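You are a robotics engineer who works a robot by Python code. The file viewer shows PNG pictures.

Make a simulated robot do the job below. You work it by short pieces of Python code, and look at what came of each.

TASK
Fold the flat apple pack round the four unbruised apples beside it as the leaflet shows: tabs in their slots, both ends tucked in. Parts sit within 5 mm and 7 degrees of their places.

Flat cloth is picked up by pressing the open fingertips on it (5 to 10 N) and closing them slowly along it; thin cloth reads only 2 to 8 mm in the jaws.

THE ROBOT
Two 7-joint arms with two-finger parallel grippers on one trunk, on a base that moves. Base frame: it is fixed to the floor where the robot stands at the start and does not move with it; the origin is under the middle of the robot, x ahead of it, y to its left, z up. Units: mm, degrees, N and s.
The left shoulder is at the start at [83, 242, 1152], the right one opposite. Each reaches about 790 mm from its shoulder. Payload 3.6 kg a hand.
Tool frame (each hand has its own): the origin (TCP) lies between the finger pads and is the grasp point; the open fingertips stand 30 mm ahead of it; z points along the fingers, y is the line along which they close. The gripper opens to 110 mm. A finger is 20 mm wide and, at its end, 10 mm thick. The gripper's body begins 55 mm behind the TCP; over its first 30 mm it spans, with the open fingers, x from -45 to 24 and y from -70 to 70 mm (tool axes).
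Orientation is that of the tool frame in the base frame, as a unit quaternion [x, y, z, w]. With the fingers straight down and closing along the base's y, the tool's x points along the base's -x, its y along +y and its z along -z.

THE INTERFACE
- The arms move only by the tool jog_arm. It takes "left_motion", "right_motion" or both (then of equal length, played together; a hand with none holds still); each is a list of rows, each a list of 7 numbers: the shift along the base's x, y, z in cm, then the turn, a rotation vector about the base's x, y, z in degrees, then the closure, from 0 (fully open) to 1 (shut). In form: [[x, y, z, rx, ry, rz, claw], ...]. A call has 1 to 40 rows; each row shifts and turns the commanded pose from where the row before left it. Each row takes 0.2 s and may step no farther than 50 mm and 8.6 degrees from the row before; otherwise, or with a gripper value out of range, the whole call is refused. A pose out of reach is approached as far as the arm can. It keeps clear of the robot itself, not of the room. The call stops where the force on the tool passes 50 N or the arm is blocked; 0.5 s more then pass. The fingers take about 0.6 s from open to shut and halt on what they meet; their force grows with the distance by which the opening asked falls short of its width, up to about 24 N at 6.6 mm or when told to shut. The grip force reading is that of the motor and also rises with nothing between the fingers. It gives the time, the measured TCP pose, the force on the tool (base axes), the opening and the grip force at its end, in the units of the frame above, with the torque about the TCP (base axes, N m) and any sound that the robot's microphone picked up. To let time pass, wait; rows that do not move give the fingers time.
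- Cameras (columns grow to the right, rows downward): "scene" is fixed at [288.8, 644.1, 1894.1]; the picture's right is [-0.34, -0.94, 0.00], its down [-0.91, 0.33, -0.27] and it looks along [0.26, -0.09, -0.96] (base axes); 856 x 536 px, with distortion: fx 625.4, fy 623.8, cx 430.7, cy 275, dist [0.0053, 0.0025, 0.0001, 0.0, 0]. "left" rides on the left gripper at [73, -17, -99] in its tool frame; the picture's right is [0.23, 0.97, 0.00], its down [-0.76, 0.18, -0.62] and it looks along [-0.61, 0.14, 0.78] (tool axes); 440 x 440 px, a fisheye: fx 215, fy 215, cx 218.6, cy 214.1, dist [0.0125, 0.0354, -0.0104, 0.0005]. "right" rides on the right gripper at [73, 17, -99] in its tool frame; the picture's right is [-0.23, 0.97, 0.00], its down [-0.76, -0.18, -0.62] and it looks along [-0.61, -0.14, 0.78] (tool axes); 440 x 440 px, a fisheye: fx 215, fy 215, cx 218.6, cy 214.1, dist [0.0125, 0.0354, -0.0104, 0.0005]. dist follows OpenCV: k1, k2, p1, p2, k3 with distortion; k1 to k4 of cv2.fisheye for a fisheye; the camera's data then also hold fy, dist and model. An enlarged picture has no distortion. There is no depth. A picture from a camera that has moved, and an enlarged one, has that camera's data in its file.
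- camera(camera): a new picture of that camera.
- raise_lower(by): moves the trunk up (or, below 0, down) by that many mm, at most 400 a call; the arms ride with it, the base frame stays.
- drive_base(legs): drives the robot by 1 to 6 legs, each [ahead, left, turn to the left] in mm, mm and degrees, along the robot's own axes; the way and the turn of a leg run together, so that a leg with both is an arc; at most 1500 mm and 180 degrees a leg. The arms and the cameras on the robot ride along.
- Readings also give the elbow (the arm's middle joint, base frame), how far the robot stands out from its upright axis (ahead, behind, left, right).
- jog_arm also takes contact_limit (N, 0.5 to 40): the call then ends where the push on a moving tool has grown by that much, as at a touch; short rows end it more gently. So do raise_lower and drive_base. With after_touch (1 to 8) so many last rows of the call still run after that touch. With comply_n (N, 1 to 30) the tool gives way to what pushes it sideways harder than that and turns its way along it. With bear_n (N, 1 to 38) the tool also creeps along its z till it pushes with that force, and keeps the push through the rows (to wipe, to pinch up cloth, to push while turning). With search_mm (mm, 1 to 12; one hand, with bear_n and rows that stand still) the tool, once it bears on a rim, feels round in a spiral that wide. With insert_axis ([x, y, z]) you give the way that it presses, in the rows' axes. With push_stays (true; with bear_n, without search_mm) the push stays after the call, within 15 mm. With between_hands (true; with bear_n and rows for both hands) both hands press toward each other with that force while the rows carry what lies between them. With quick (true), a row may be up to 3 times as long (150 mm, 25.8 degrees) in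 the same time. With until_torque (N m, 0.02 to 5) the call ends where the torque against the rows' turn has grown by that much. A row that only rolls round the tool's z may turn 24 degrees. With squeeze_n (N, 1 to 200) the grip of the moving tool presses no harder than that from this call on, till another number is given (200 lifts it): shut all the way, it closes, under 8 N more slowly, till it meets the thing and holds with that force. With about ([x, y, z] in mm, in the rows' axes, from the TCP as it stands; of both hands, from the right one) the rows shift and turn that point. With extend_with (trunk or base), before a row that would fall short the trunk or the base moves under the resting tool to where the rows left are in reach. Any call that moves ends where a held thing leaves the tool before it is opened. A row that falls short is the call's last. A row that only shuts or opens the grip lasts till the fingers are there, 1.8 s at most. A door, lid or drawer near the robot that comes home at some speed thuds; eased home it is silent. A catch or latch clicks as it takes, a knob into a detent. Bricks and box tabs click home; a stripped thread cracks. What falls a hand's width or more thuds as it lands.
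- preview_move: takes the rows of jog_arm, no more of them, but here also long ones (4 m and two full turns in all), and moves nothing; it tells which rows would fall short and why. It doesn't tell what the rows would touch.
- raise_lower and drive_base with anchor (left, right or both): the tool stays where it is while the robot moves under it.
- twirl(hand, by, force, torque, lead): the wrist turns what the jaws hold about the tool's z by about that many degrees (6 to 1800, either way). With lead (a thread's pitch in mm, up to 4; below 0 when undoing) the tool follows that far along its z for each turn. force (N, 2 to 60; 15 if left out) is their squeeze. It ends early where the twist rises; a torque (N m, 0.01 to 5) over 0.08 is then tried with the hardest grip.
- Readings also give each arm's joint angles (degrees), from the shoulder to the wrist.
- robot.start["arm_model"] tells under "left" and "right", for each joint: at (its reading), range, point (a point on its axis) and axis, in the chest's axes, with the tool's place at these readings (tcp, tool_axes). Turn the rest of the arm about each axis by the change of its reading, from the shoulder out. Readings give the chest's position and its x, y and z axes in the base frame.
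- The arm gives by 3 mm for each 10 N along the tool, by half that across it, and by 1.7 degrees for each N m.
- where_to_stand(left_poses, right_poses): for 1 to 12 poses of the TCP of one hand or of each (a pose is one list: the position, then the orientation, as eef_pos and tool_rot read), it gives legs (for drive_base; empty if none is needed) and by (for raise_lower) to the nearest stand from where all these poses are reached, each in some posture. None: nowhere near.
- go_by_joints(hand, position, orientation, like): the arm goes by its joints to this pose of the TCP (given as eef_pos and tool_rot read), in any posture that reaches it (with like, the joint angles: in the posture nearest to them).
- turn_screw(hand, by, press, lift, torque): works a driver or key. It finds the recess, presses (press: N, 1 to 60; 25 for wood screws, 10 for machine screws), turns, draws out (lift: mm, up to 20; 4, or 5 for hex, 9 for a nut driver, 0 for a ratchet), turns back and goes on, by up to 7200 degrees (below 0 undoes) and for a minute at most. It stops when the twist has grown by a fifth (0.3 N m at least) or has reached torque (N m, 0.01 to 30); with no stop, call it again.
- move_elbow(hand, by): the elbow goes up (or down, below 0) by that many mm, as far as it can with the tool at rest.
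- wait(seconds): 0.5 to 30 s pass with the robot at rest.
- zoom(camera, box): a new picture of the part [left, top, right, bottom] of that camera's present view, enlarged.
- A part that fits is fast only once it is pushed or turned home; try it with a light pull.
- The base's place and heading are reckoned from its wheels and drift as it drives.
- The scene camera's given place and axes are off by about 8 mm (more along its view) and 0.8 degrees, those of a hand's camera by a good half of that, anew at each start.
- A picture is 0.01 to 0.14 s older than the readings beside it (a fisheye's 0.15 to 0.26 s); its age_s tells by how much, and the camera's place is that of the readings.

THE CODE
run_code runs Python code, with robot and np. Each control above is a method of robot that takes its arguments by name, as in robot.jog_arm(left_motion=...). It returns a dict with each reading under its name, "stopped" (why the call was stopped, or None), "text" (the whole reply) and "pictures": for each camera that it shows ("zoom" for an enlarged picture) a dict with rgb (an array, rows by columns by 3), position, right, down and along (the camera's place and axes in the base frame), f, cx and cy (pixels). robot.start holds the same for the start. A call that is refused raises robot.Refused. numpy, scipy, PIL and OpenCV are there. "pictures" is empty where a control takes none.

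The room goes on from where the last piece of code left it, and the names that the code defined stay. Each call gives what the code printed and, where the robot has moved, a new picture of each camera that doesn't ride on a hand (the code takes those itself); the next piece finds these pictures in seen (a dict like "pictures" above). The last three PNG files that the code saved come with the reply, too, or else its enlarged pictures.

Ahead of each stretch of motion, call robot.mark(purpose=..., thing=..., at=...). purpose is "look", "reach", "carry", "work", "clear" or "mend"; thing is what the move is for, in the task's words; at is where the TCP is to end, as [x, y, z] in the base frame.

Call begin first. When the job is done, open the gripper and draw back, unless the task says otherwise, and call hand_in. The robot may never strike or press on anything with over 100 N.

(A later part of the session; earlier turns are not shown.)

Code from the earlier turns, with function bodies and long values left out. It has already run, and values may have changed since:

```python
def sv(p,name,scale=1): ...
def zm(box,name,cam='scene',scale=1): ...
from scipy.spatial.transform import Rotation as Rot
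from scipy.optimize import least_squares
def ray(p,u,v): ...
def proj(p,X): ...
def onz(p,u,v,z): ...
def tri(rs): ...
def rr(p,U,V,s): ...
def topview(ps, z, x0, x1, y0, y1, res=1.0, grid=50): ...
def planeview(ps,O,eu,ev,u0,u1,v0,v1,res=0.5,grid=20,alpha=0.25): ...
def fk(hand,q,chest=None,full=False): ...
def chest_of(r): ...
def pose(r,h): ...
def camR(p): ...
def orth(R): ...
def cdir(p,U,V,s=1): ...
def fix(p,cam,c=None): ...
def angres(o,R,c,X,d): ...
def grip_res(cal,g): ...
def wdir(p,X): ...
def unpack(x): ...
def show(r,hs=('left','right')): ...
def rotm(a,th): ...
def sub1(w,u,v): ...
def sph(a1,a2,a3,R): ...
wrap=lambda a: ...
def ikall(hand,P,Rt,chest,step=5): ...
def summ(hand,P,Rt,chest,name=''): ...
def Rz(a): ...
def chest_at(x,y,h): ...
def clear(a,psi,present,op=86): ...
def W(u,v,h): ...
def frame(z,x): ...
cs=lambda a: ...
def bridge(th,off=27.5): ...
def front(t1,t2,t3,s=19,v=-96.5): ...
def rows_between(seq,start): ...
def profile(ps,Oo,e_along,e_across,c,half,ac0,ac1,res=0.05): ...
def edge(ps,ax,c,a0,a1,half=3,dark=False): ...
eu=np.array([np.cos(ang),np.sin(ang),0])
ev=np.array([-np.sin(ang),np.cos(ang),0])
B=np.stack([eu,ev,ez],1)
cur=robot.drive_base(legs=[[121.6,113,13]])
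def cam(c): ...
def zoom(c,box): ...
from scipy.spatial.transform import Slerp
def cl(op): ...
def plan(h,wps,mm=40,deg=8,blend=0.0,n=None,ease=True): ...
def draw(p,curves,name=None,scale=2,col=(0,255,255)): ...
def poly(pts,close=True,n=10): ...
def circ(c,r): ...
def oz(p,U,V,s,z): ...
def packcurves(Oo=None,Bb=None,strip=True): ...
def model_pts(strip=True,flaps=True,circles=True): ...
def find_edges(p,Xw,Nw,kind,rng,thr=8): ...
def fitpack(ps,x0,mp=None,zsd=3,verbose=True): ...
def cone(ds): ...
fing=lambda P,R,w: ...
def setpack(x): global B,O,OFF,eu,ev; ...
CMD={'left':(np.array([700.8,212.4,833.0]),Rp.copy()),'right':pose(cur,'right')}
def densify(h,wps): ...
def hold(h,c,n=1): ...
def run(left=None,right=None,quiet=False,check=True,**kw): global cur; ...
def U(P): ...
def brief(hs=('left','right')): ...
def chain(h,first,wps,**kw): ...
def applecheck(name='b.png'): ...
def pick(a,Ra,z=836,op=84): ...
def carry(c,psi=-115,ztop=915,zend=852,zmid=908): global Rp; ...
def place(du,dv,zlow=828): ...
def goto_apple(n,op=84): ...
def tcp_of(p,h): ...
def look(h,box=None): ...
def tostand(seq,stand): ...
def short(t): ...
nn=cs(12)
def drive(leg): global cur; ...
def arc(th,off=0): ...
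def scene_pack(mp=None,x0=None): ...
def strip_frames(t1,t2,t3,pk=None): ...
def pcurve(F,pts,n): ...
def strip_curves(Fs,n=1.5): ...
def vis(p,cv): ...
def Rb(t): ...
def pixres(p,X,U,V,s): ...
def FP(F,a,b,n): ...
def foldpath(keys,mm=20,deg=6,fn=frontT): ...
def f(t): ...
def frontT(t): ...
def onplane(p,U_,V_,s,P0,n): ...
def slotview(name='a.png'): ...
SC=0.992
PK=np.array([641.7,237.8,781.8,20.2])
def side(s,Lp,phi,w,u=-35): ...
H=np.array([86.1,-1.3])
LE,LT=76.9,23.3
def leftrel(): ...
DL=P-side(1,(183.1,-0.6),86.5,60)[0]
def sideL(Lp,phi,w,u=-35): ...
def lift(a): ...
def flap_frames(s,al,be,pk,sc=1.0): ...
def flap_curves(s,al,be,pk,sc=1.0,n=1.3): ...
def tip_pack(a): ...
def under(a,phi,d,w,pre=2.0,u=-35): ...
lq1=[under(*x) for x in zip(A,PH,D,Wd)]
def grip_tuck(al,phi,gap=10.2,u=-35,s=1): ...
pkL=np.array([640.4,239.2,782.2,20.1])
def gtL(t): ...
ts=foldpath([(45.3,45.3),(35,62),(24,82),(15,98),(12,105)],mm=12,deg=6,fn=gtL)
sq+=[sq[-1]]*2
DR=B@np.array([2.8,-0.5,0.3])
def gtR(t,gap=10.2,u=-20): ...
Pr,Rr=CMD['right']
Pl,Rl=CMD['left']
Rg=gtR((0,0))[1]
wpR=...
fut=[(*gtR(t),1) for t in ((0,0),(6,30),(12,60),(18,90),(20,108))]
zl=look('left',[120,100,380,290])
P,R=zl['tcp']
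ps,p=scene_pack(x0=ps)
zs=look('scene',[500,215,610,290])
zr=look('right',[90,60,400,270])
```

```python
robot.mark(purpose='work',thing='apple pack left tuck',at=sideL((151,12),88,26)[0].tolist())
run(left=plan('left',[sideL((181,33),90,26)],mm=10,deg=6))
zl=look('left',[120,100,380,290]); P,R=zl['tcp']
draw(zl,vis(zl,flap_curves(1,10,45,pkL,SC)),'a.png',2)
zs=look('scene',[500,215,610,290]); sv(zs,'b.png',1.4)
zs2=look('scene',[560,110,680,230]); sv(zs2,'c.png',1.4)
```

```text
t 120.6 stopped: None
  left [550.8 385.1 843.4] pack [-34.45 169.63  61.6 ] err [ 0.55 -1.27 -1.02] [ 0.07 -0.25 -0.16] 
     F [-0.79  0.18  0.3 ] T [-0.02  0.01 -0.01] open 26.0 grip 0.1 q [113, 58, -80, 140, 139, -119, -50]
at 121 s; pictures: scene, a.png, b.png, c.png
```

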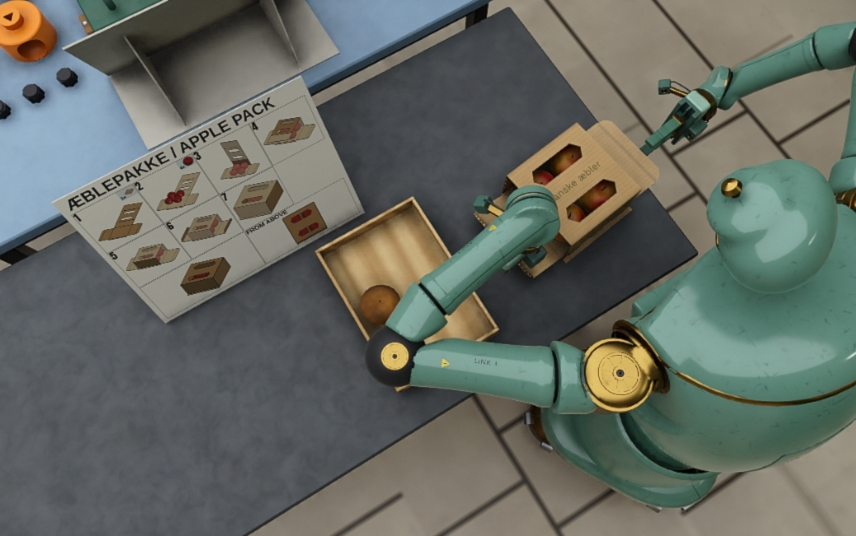

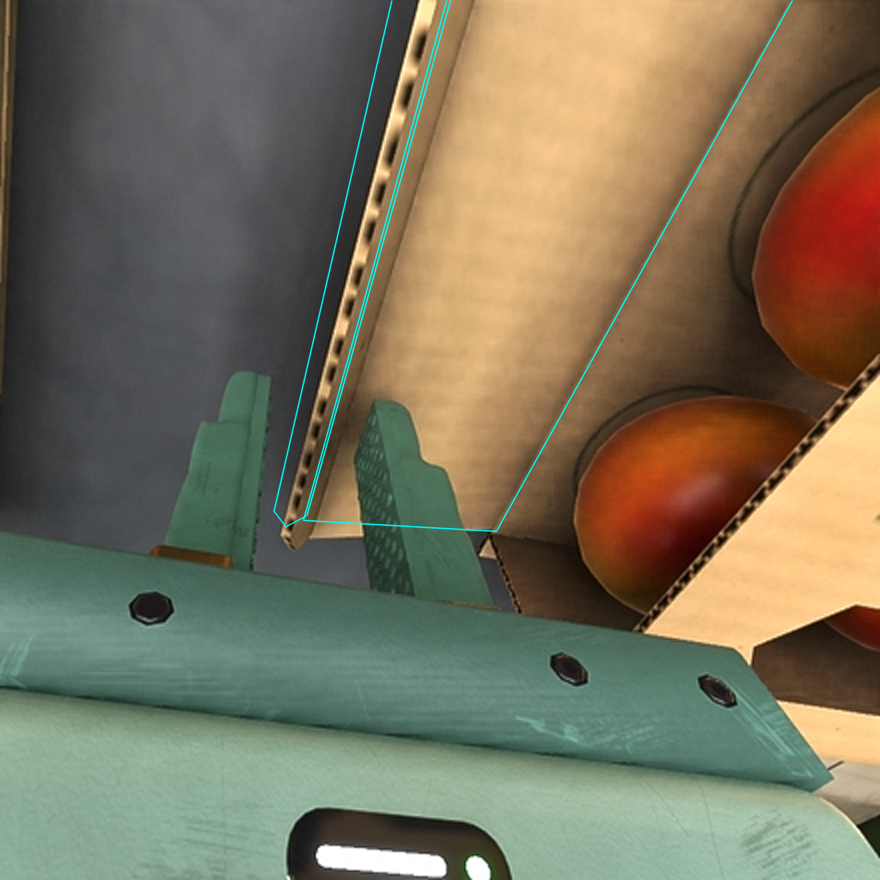

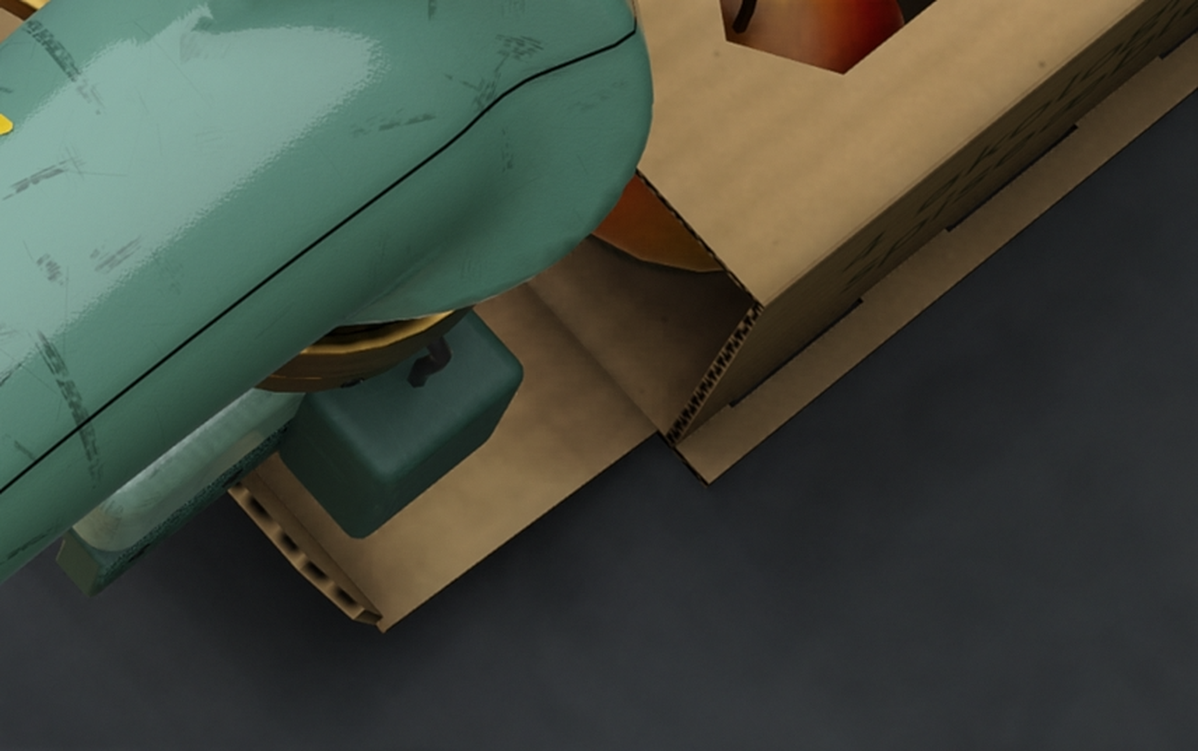

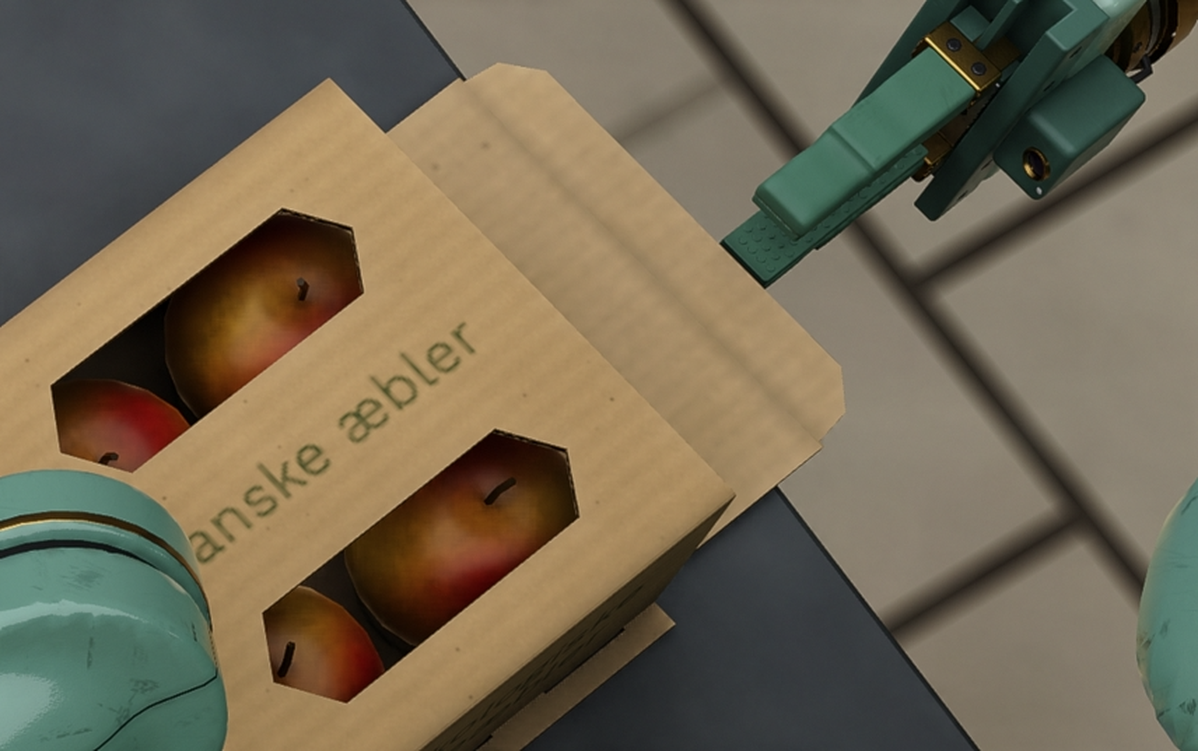

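```python
def PW(pk,u,v,h,sc=1): return pk[:3]+Rz(pk[3])@(sc*np.array([u,v,h],float))
def f(x):
    pk=np.array([x[0],x[1],780.63,x[2]])
    return np.concatenate([pixres(zs,PW(pk,-97.4,86.6,0),709,485,1.4),pixres(zs,PW(pk,-83.3,86.6,0),658,431,1.4),pixres(zs2,PW(pk,-97.4,-86.6,0),675,624,1.4),pixres(zs2,PW(pk,-67,-187.6,0),842,366,1.4),pixres(zs2,PW(pk,67,-187.6,0),545,71,1.4),pixres(zs2,PW(pk,-83.3,-164.2,0),821,449,1.4)])
s=least_squares(f,[642,238,20]); ps=np.array([*s.x[:2],780.63,s.x[2]]); print(ps,s.fun)
Qs=Rz(ps[3])
for nm,p,uv in (('lid FL',zs,(762,305)),('lid FR',zs2,(734,494)),('lid BR',zs2,(330,78))): print(nm,Qs.T@(oz(p,*uv,1.4,780.63+79.8)-ps[:3]))
def lineres(p,A_,B_,U_,V_,s):
    o,d=rr(p,U_,V_,s); n=np.cross(A_-o,B_-o); return np.array([n@d/np.linalg.norm(n)*p['f']])
def f(x):
    F=flap_frames(1,x[0],x[1],ps); pk=np.array([*x[2:5],ps[3]]); G=flap_frames(1,x[0],x[1],pk,SC)
    return np.concatenate([pixres(zs,FP(F[0],77.5,-83.3,1.3),385,632,1.4),pixres(zs,FP(F[1],23.4,-67,1.3),317,558,1.4)*0,lineres(zs,FP(F[1],23.4,-67,1.3),FP(F[1],23.4,67,1.3),240,483,1.4),
      pixres(zl,FP(G[1],23.4,-67,1.3),293,529,2),pixres(zl,FP(G[0],0,-83.3,1.3),494,535,2),lineres(zl,FP(G[1],23.4,-67,1.3),FP(G[1],23.4,67,1.3),438,0,2),lineres(zl,FP(G[1],0.7,-67,1.3),FP(G[1],0.7,67,1.3),474,0,2),lineres(zl,FP(G[0],0,-83.3,1.3),FP(G[0],70,-83.3,1.3),330,537,2),(x[2:5]-pkL[:3])/1.5])
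s=least_squares(f,[18,52,*pkL[:3]]); print(s.x,s.fun)
P,R=zl['tcp']; print('Lp',Rz(-ps[3])@(P+R@[0,-cur['left_opening']/2,30]-s.x[2:5]))
```

```text
[642.69 237.82 780.63  19.75] [-0.58  0.92 -0.16 -0.17  0.72  0.11 -1.78  0.36  0.87  0.07  1.43 -1.86]
lid FL [-86.09  86.13  79.8 ]
lid FR [-86.23 -86.19  79.8 ]
lid BR [ 86.96 -86.6   79.8 ]
[ 17.55  49.12 640.34 239.54 781.7 ] [ 0.74  1.11 -0.    0.    0.95 -0.13  3.35  0.29 -3.22 -0.8   0.93 -0.99 -0.04  0.23 -0.33]
Lp [-34.84 181.22  32.53]
at 121 s; pictures: none, as the robot has not moved
```

```python
PKo=PK.copy(); oldL=sideL((181,33),90,26)[0]
PK=np.array([642.3,237.4,781.6,19.78]); setpack(PK)
DL=oldL-side(1,(181.2,32.5),90,26,-34.8)[0]; print('DL',B.T@DL)
zr=look('right',[150,120,330,270]); P,R=zr['tcp']; print('right cam tcp',U(P),'cmd',U(CMD['right'][0]))
RC=2.5; HT=9.4; A0=15.5
def block(s,tc,phi,u):
    t=np.array(tc)+30*cs(phi); z=-cs(phi)
    return W(u,s*t[0],t[1])+(DL if s>0 else DR),frame([0,s*z[0],z[1]],[1,0,0])
def press2d(al,be,phi,out=0):
    th=al+be; cr_=H+LE*cs(al); t=cs(th); no=cs(th-90); ein=cs(phi+90); eb=cs(phi)
    if th<=phi: Cc=cr_+LT*t+1.3*no-(LT-A0)*eb-RC*ein
    else: Cc=cr_+(A0-RC*np.radians(th-phi))*t+(1.3+RC)*no
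    return Cc-(HT-RC+out)*ein-RC*eb
def press(s,al,be,phi,u,out=0): return block(s,press2d(al,be,phi,out),phi,u)
for u in (-20,-35,-50):
    seq=[(*gtR(t,u=u),1) for t in ((0,0),(1,30),(2,60),(3,95))]+[(*press(-1,*t,u),1) for t in ((0,50,90),(2,88,90),(10,106,90),(40,106,90),(66,106,90),(78,102,90))]+[(*block(-1,(94,64),85,u),1)]
    print(u,short(robot.preview_move(right_motion=rows_between(seq,CMD['right']))['text']))
print([press2d(*t) for t in ((17.5,50,104),(19,85,104),(25,106,100),(66,106,92),(78,102,90))])
draw(zr,vis(zr,flap_curves(-1,0,0,PK,SC)[1:]),'a.png',1.6);
```

```text
DL [-1.88  3.02  0.32]
right cam tcp [ -17.76 -229.49   -2.28] cmd [ -15.95 -229.04   -0.8 ]
-20 row 8, 9, 10, 11 (row 8: joint 2 at its end; short by 8.0 mm and 1.0 
-35 row 9, 10, 11 (row 9: joint 2 at its end; short by 36.0 mm and 1.0 
-50 row 9, 10, 11 (row 9: joint 2 at its end; short by 32.0 mm and 1.0 
[array([181.17,  35.13]), array([166.05,  38.94]), array([156.61,  43.11]), array([113.  ,  72.13]), array([97.42, 75.22])]
at 121 s; pictures: scene, a.png
```

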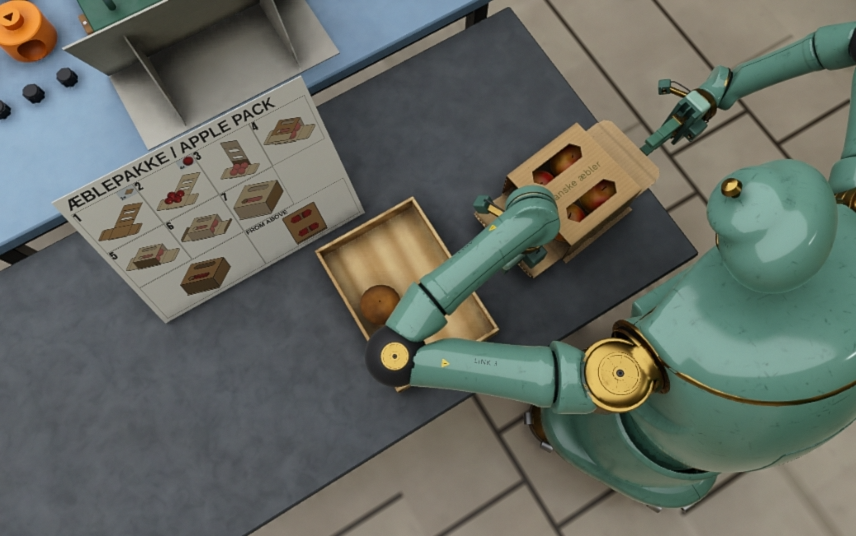

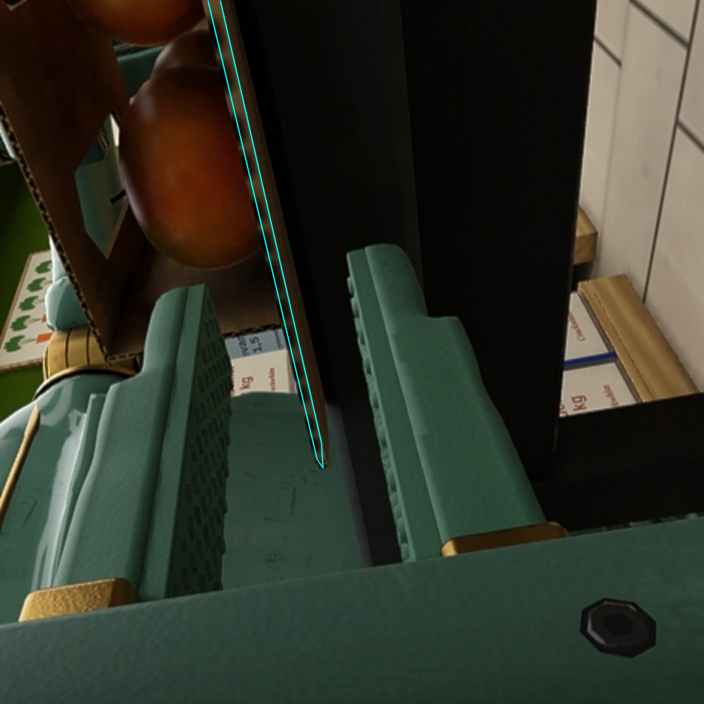

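```python
DR=B@np.array([2.0,0.0,1.0]); UR=-25
robot.mark(purpose='reach',thing='apple pack right tuck',at=gtR((0,0),u=UR)[0].tolist())
run(right=plan('right',[(*gtR((0,0),u=UR),cl(14))],mm=12)+[(*gtR((0,0),u=UR),1.0)])
assert 1<cur['right_opening']<4
fn=lambda t:gtR(t,u=UR)
ts=foldpath([(0,0),(2,30),(3,60),(3,96)],mm=14,deg=7,fn=fn)
sq=[(*fn(t),1.0) for t in ts]; sq+=[sq[-1]]*1
robot.mark(purpose='work',thing='apple pack right tuck',at=sq[-1][0].tolist())
run(right=sq)
zr=look('right',[60,100,320,290]); draw(zr,vis(zr,flap_curves(-1,3,93,PK,SC)),'a.png',1.8);
for stand in ((178,135,15),(172,140,17),(175,125,19.8),(168,150,19.8)):
    seqR=[(*press(-1,*t,UR),1) for t in ((0,50,90),(2,88,90),(10,106,90),(40,106,90),(66,106,92),(78,102,92))]+[(*block(-1,(92,64),85,UR),1)]
    seqL=[(*press(1,*t,-25),1) for t in ((17,50,104),(19,85,104),(25,106,100),(66,106,92),(78,102,92))]+[(*block(1,(92,64),85,-25),1),(*block(1,(190,120),85,-25),1)]
    print(stand,460-nn@stand[:2],short(robot.preview_move(right_motion=rows_between(tostand(seqR,stand),CMD['right']),left_motion=rows_between(tostand(seqL,stand),CMD['left']))['text']))
```

```text
t 122.0 stopped: None
  right [686.1  37.5 782.2] pack [ -26.43 -202.93    0.6 ] err [-3.43  0.27  0.9 ] [ 0.49 -0.   -0.32] 
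     F [-1.04 -1.11  2.9 ] T [ 0.06  0.03 -0.03] open 2.0 grip 24.1 q [-53, 134, 24, 105, 17, 78, -88]
t 125.7 stopped: None
  right [673.1  78.6 826.1] pack [ -24.76 -159.85   44.5 ] err [-1.76 -1.16  0.8 ] [ 2.7  -0.93  0.08] 
     F [1.47 0.53 0.1 ] T [ 0.05 -0.23  0.1 ] open 2.0 grip 24.3 q [-60, 147, 87, 123, -121, 111, 46]
(178, 135, 15) 257.82164880898506 ok
(172, 140, 17) 262.6509759592991 ok
(175, 125, 19.8) 262.8352085193641 ok
(168, 150, 19.8) 264.48444945405674 ok
at 126 s; pictures: scene, a.png
```

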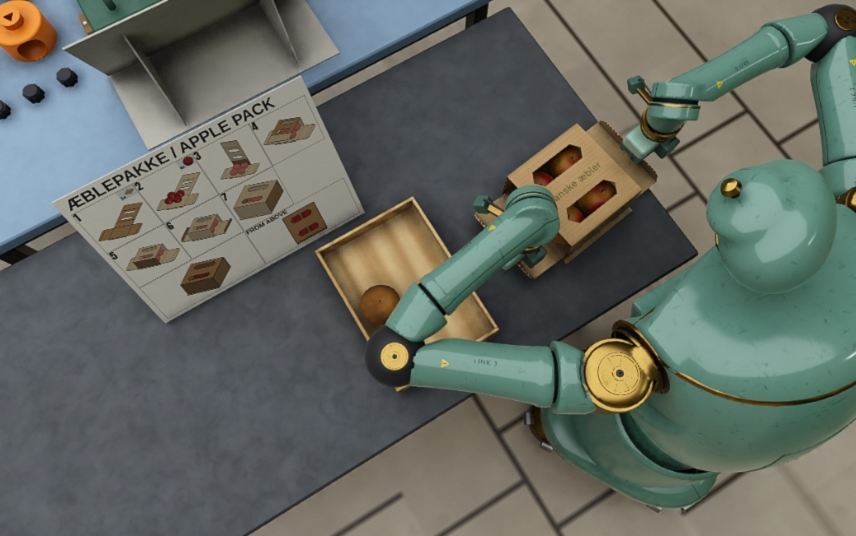

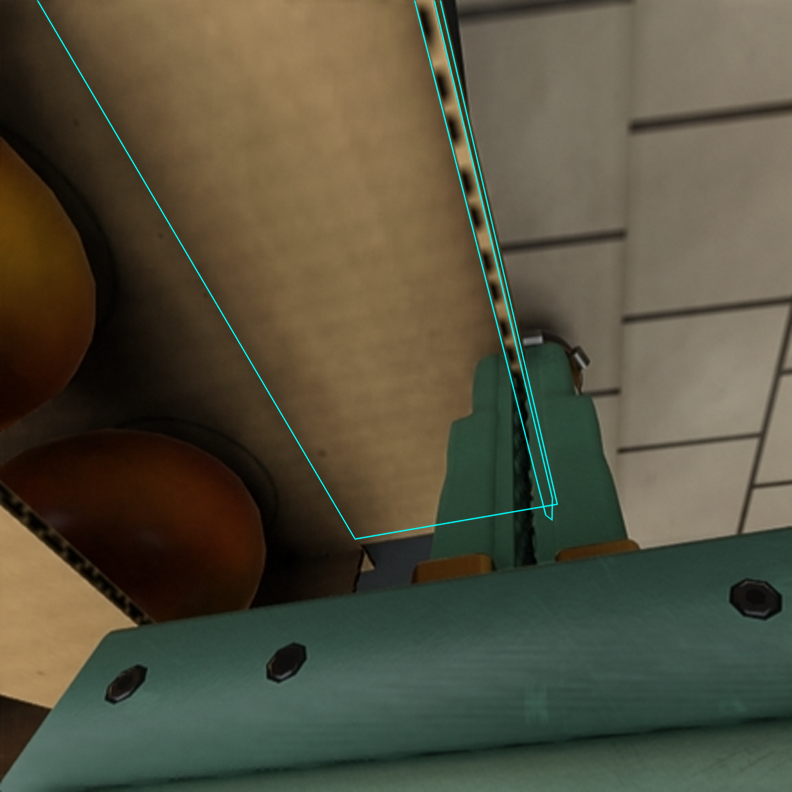

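```python
UL=-25
def wd(PR,w): return (*PR,cl(w))
Pr,Rr=CMD['right']
wl=[wd(block(1,(168,51),92,-33),26),wd(block(1,(185,52),100,-28),3),wd(press(1,17.5,50,104,UL,out=8),0)]
wr=[wd(block(-1,(168,30),90,UR),22),wd(block(-1,(192,27),88,UR),3),wd(press(-1,0,50,90,UR,out=8),0)]
robot.mark(purpose='clear',thing='apple pack right tuck',at=wr[0][0].tolist())
run(right=[wd(block(-1,(163,14),92,UR),22)],check=False,quiet=True)
robot.mark(purpose='reach',thing='apple pack ends',at=wl[-1][0].tolist())
run(left=plan('left',wl,n=7,blend=0.08,mm=40,deg=20),right=plan('right',wr,n=7,blend=0.08,mm=40,deg=20))
cur=robot.drive_base(legs=[[-11,54.5,4.6]],anchor='both'); print(cur['robot x, y, heading']); brief()
zl=look('left',[120,100,380,290]); draw(zl,vis(zl,flap_curves(1,17.5,50,pkL,SC)),'a.png',2)
zr=look('right',[60,100,320,290]); draw(zr,vis(zr,flap_curves(-1,0,50,PK,SC)),'b.png',2);
```

```text
t 128.9 stopped: None
  left [555.7 401.7 848.5] pack [-25.89 183.91  66.9 ] err [ 0.99 -0.78  0.4 ] [ 0.24  0.12 -0.27] 
     F [-0.29 -0.21 -0.3 ] T [0.02 0.   0.01] open 0.1 grip 18.4 q [123, 51, -92, 135, 148, -131, -40]
  right [684.4  42.9 817.3] pack [ -26.2  -197.27   35.7 ] err [-3.2  -0.9  -0.71] [ 2.52 -0.21 -0.44] 
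     F [-0.43  0.58 -0.5 ] T [-0.03  0.05 -0.01] open 0.0 grip 18.4 q [-53, 137, 77, 125, -110, 95, 44]
[172.7, 137.4, 17.2]
t 130.8 stopped: None
  left [555.  403.6 848.2] pack [-25.91 185.94  66.6 ] err [0.98 1.24 0.1 ] [ 0.03  0.25 -0.14] 
     F [-0.7  -0.17  0.4 ] T [0.01 0.02 0.01] open 0.1 grip 19.2 q [122, 32, -91, 124, 147, -128, -39]
  right [685.8  44.4 816.6] pack [ -24.38 -196.33   35.  ] err [-1.38  0.04 -1.41] [ 2.43 -0.07  0.14] 
     F [0.14 0.69 0.2 ] T [0.03 0.04 0.01] open 0.0 grip 18.8 q [-49, 119, 72, 129, -112, 98, 33]
at 131 s; pictures: scene, a.png, b.png
```

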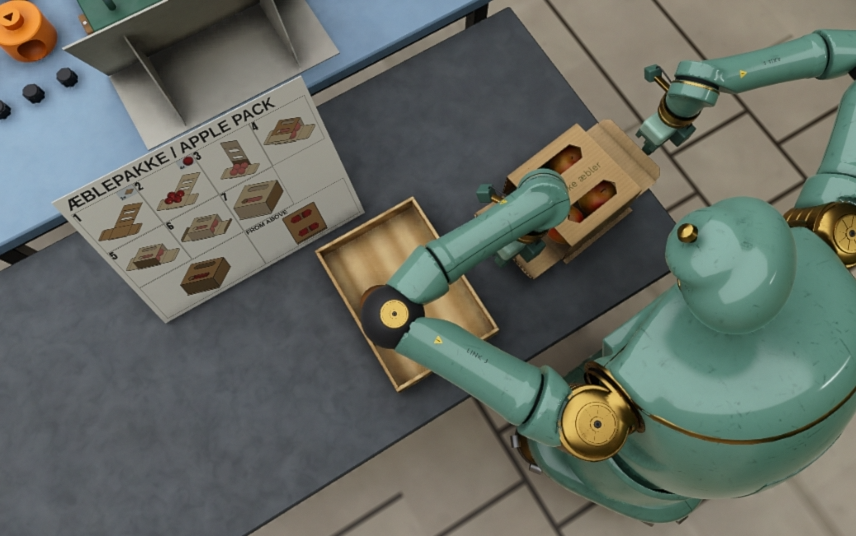

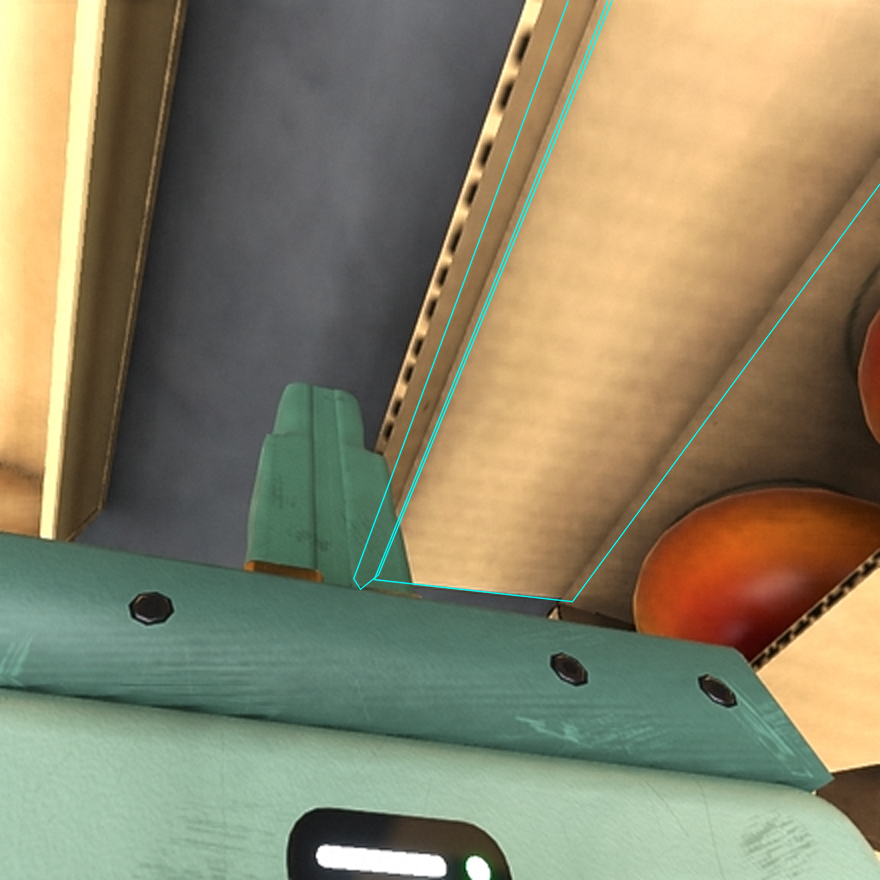

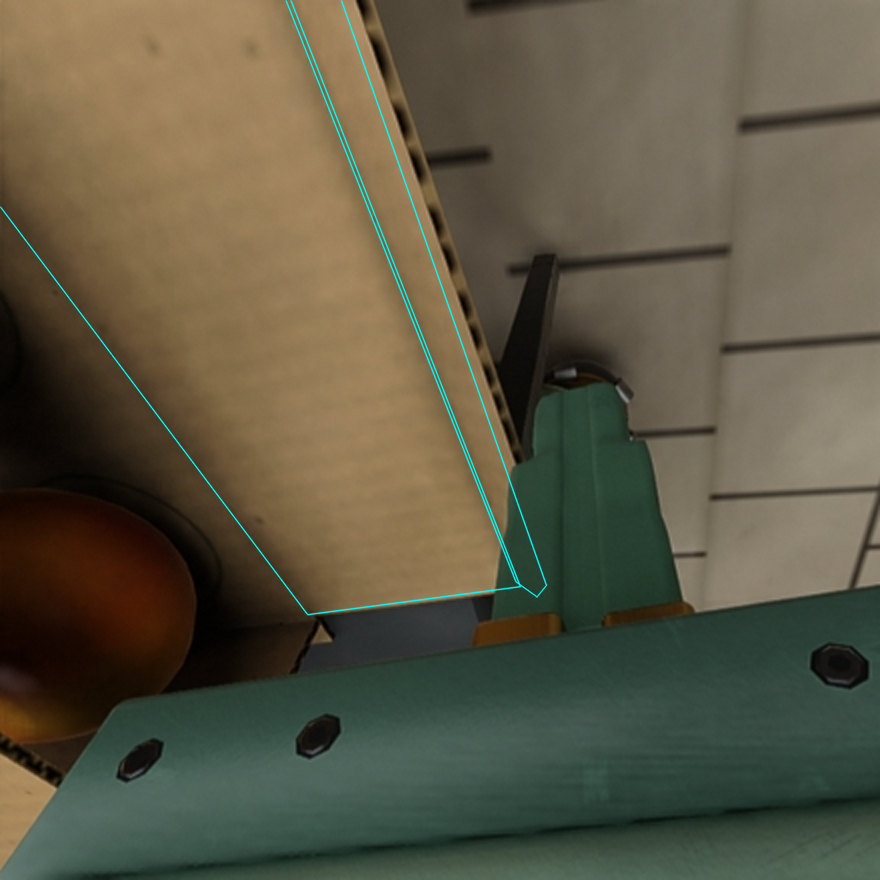

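```python
CMD['right']=(CMD['right'][0],rotm(eu,np.radians(2.4))@CMD['right'][1])
zl=look('left',[190,10,430,280]); sv(zl,'a.png',2.2)
zr=look('right',[10,10,250,280]); sv(np.clip(zr['rgb']*1.5,0,255).astype(np.uint8),'b.png',2.2)
zs=look('scene',[465,110,685,290]); draw(zs,flap_curves(1,17.5,50,ps)+flap_curves(-1,0,48,ps)+strip_curves(strip_frames(89.5,180,269.5,ps),-1.3)[1:2],'c.png',1.5);
```

```text
at 131 s; pictures: a.png, b.png, c.png
```

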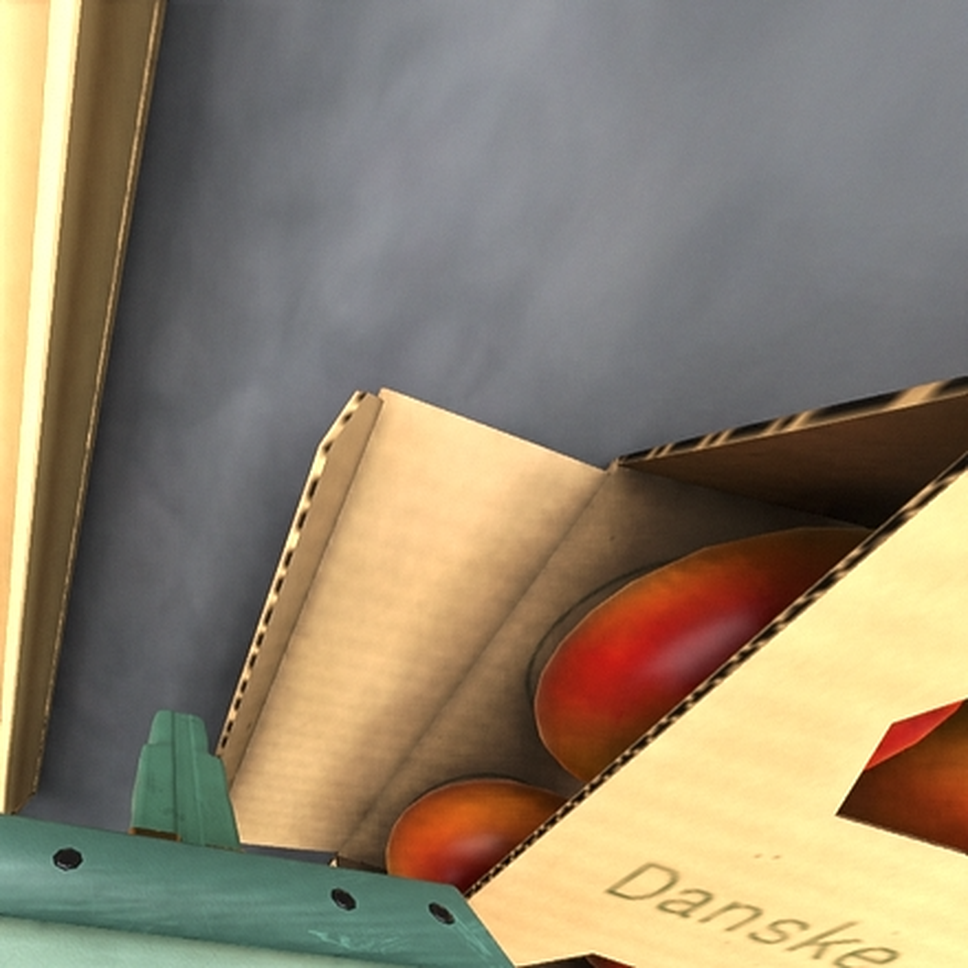

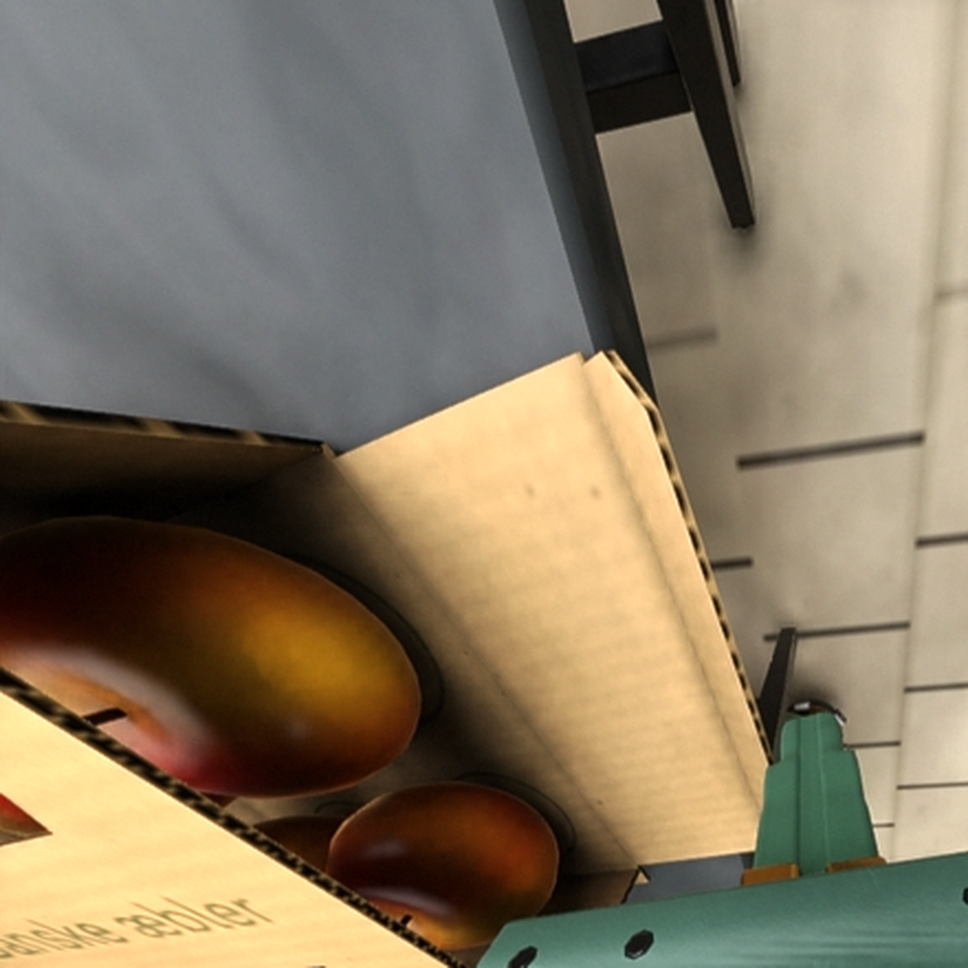

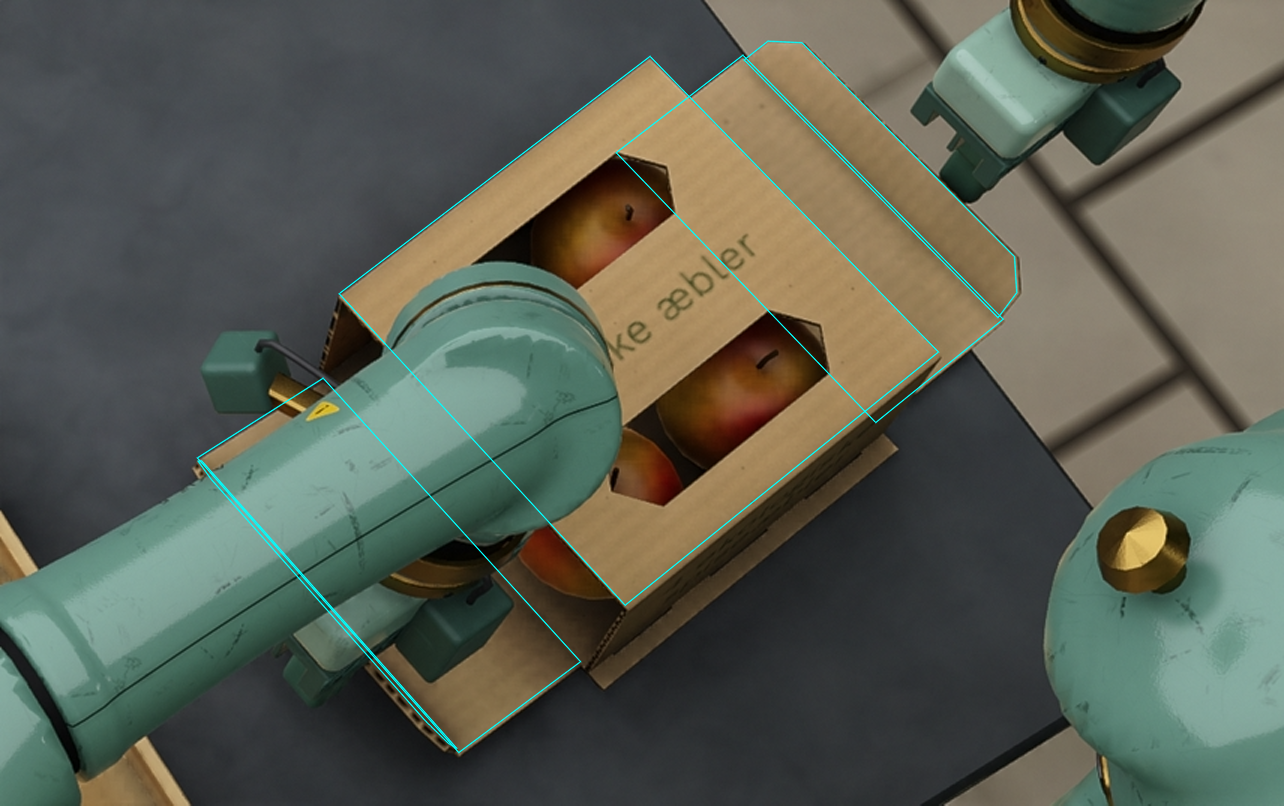

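```python
def lidF(pk,sc=SC,lean=0.5):
    Q=Rz(pk[3])*sc; return (pk[:3]+Q@[86.5+lean,0,78.5],Q@np.array([[-1,0,0],[0,1,0],[0,0,-1.]]))
def fitside(p,s,sc,pts,lines,x0):
    def parts(x):
        pk=np.array([*x[2:5],x[5]]); G=flap_frames(s,x[0],x[1],pk,SC); return {'E':G[0],'T':G[1],'L':lidF(pk),'B':(pk[:3],Rz(pk[3])*SC)}
    def f(x):
        Fr=parts(x); r=[]
        for k,a,uv in pts:
            o,d=rr(p,*uv,sc); e=FP(Fr[k],*a)-o; r+=list((e/np.linalg.norm(e)-d)*400)
        for k,a,b,uv in lines: r+=list(lineres(p,FP(Fr[k],*a),FP(Fr[k],*b),*uv,sc)/p['f']*400)
        return np.array(r+list((x[2:5]-x0[2:5])/3)+[(x[5]-x0[5])/0.3])
    sol=least_squares(f,x0); x=sol.x; P,R=p['tcp']; tc=Rz(-x[5])@(P+30*R[:,2]-x[2:5]); z=Rz(-x[5])@R[:,2]
    print('al,be',x[:2],'pk',x[2:],'rms',np.sqrt(np.mean(sol.fun**2)).round(2),'tip centre',tc,'phi',np.degrees(np.arctan2(-z[2],-s*z[1])).round(1)); return x,tc
xl,tcl=fitside(zl,1,2.2,[('E',(0,83.3,1.3),(607,470)),('E',(0,-83.3,1.3),(336,853)),('E',(77.5,83.3,1.3),(382,388)),('T',(13.3,79,1.3),(366,392)),('T',(23.4,67,1.3),(329,448)),('L',(58.4,45.6,-1.3),(836,814)),('L',(40.6,57.4,-1.3),(893,724))],
   [('T',(23.4,-67,1.3),(23.4,67,1.3),(224,757)),('L',(0,86.3,-1.3),(170,86.3,-1.3),(968,464)),('L',(0,86.3,-1.3),(170,86.3,-1.3),(468,898))],np.array([17,45,*PK]))
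xr,tcr=fitside(zr,-1,2.2,[('E',(0,83.3,1.3),(336,457)),('E',(0,-83.3,1.3),(640,866)),('E',(77.5,83.3,1.3),(579,352)),('T',(13.3,79,1.3),(603,352)),('T',(23.4,67,1.3),(646,407)),('L',(58.4,-45.6,-1.3),(52,834))],
   [('T',(23.4,-67,1.3),(23.4,67,1.3),(765,755)),('L',(0,-86.3,-1.3),(170,-86.3,-1.3),(0,692)),('L',(0,-86.3,-1.3),(170,-86.3,-1.3),(448,968))],np.array([0,45,*PK]))
print(press2d(17.5,50,104,8),press2d(0,50,90,8))
```

```text
al,be [19.64 48.85] pk [637.99 243.35 782.94  20.21] rms 0.84 tip centre [-22.25 186.2   35.82] phi 104.1
al,be [ 2.37 44.28] pk [639.84 234.24 781.41  20.09] rms 0.96 tip centre [ -23.12 -193.51    5.38] phi 87.4
[188.93  37.07] [196.37   5.41]
at 131 s; pictures: none, as the robot has not moved
```

```python
DL=DL+(CMD['left'][0]-block(1,(187.5,36.3),104,UL)[0]); DR=DR+(CMD['right'][0]-block(-1,(194.2,5.4),87.6,UR)[0]); print(B.T@DL,B.T@DR)
KL=[(17,46,104),(17,55,104),(18,68,104),(19,80,104),(21,91,103),(24,99,102),(28,104,100.5),(32,106,99)]
KR=[(0,44,91),(0,54,92),(0,66,92),(1,78,92),(3,89,93),(8,98,94),(15,104,94),(22,106,94)]
lq=[(*press(1,*KL[0],UL,out=2),1.0)]+[(*press(1,*t,UL),1.0) for t in KL[1:]]; lq+=[lq[-1]]*2
rq=[(*press(-1,*KR[0],UR,out=2),1.0)]+[(*press(-1,*t,UR),1.0) for t in KR[1:]]; rq+=[rq[-1]]*2
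robot.mark(purpose='work',thing='apple pack ends',at=press(1,78,102,92,UL)[0].tolist())
run(left=lq,right=rq)
zl=look('left',[150,10,400,280]); sv(zl,'a.png',2.2)
zr=look('right',[40,10,290,280]); sv(np.clip(zr['rgb']*1.4,0,255).astype(np.uint8),'b.png',2.2)
zs=look('scene',[465,110,685,290]); draw(zs,flap_curves(1,32,106,ps,n=-1.3)+flap_curves(-1,22,106,ps)+strip_curves(strip_frames(89.5,180,269.5,ps),-1.3)[1:2],'c.png',1.5);
```

```text
[-1.88  4.45  1.09] [ 2.   -0.92  1.04]
t 132.9 stopped: None
  left [567.  372.2 863.2] pack [-25.24 152.33  81.6 ] err [1.64 1.76 0.76] [ 0.38  0.35 -0.11] 
     F [-0.18  4.28  2.33] T [ 0.1  -0.02  0.  ] open 0.1 grip 18.7 q [122, 28, -88, 121, 147, -125, -40]
  right [671.8  78.4 851.3] pack [ -26.05 -159.6    69.7 ] err [-3.05 -1.96 -0.15] [ 0.02 -0.12  0.05] 
     F [ 0.51 -4.39 -0.23] T [-0.12 -0.    0.  ] open 0.0 grip 18.5 q [-44, 130, 73, 128, -110, 104, 39]
at 133 s; pictures: scene, a.png, b.png, c.png
```

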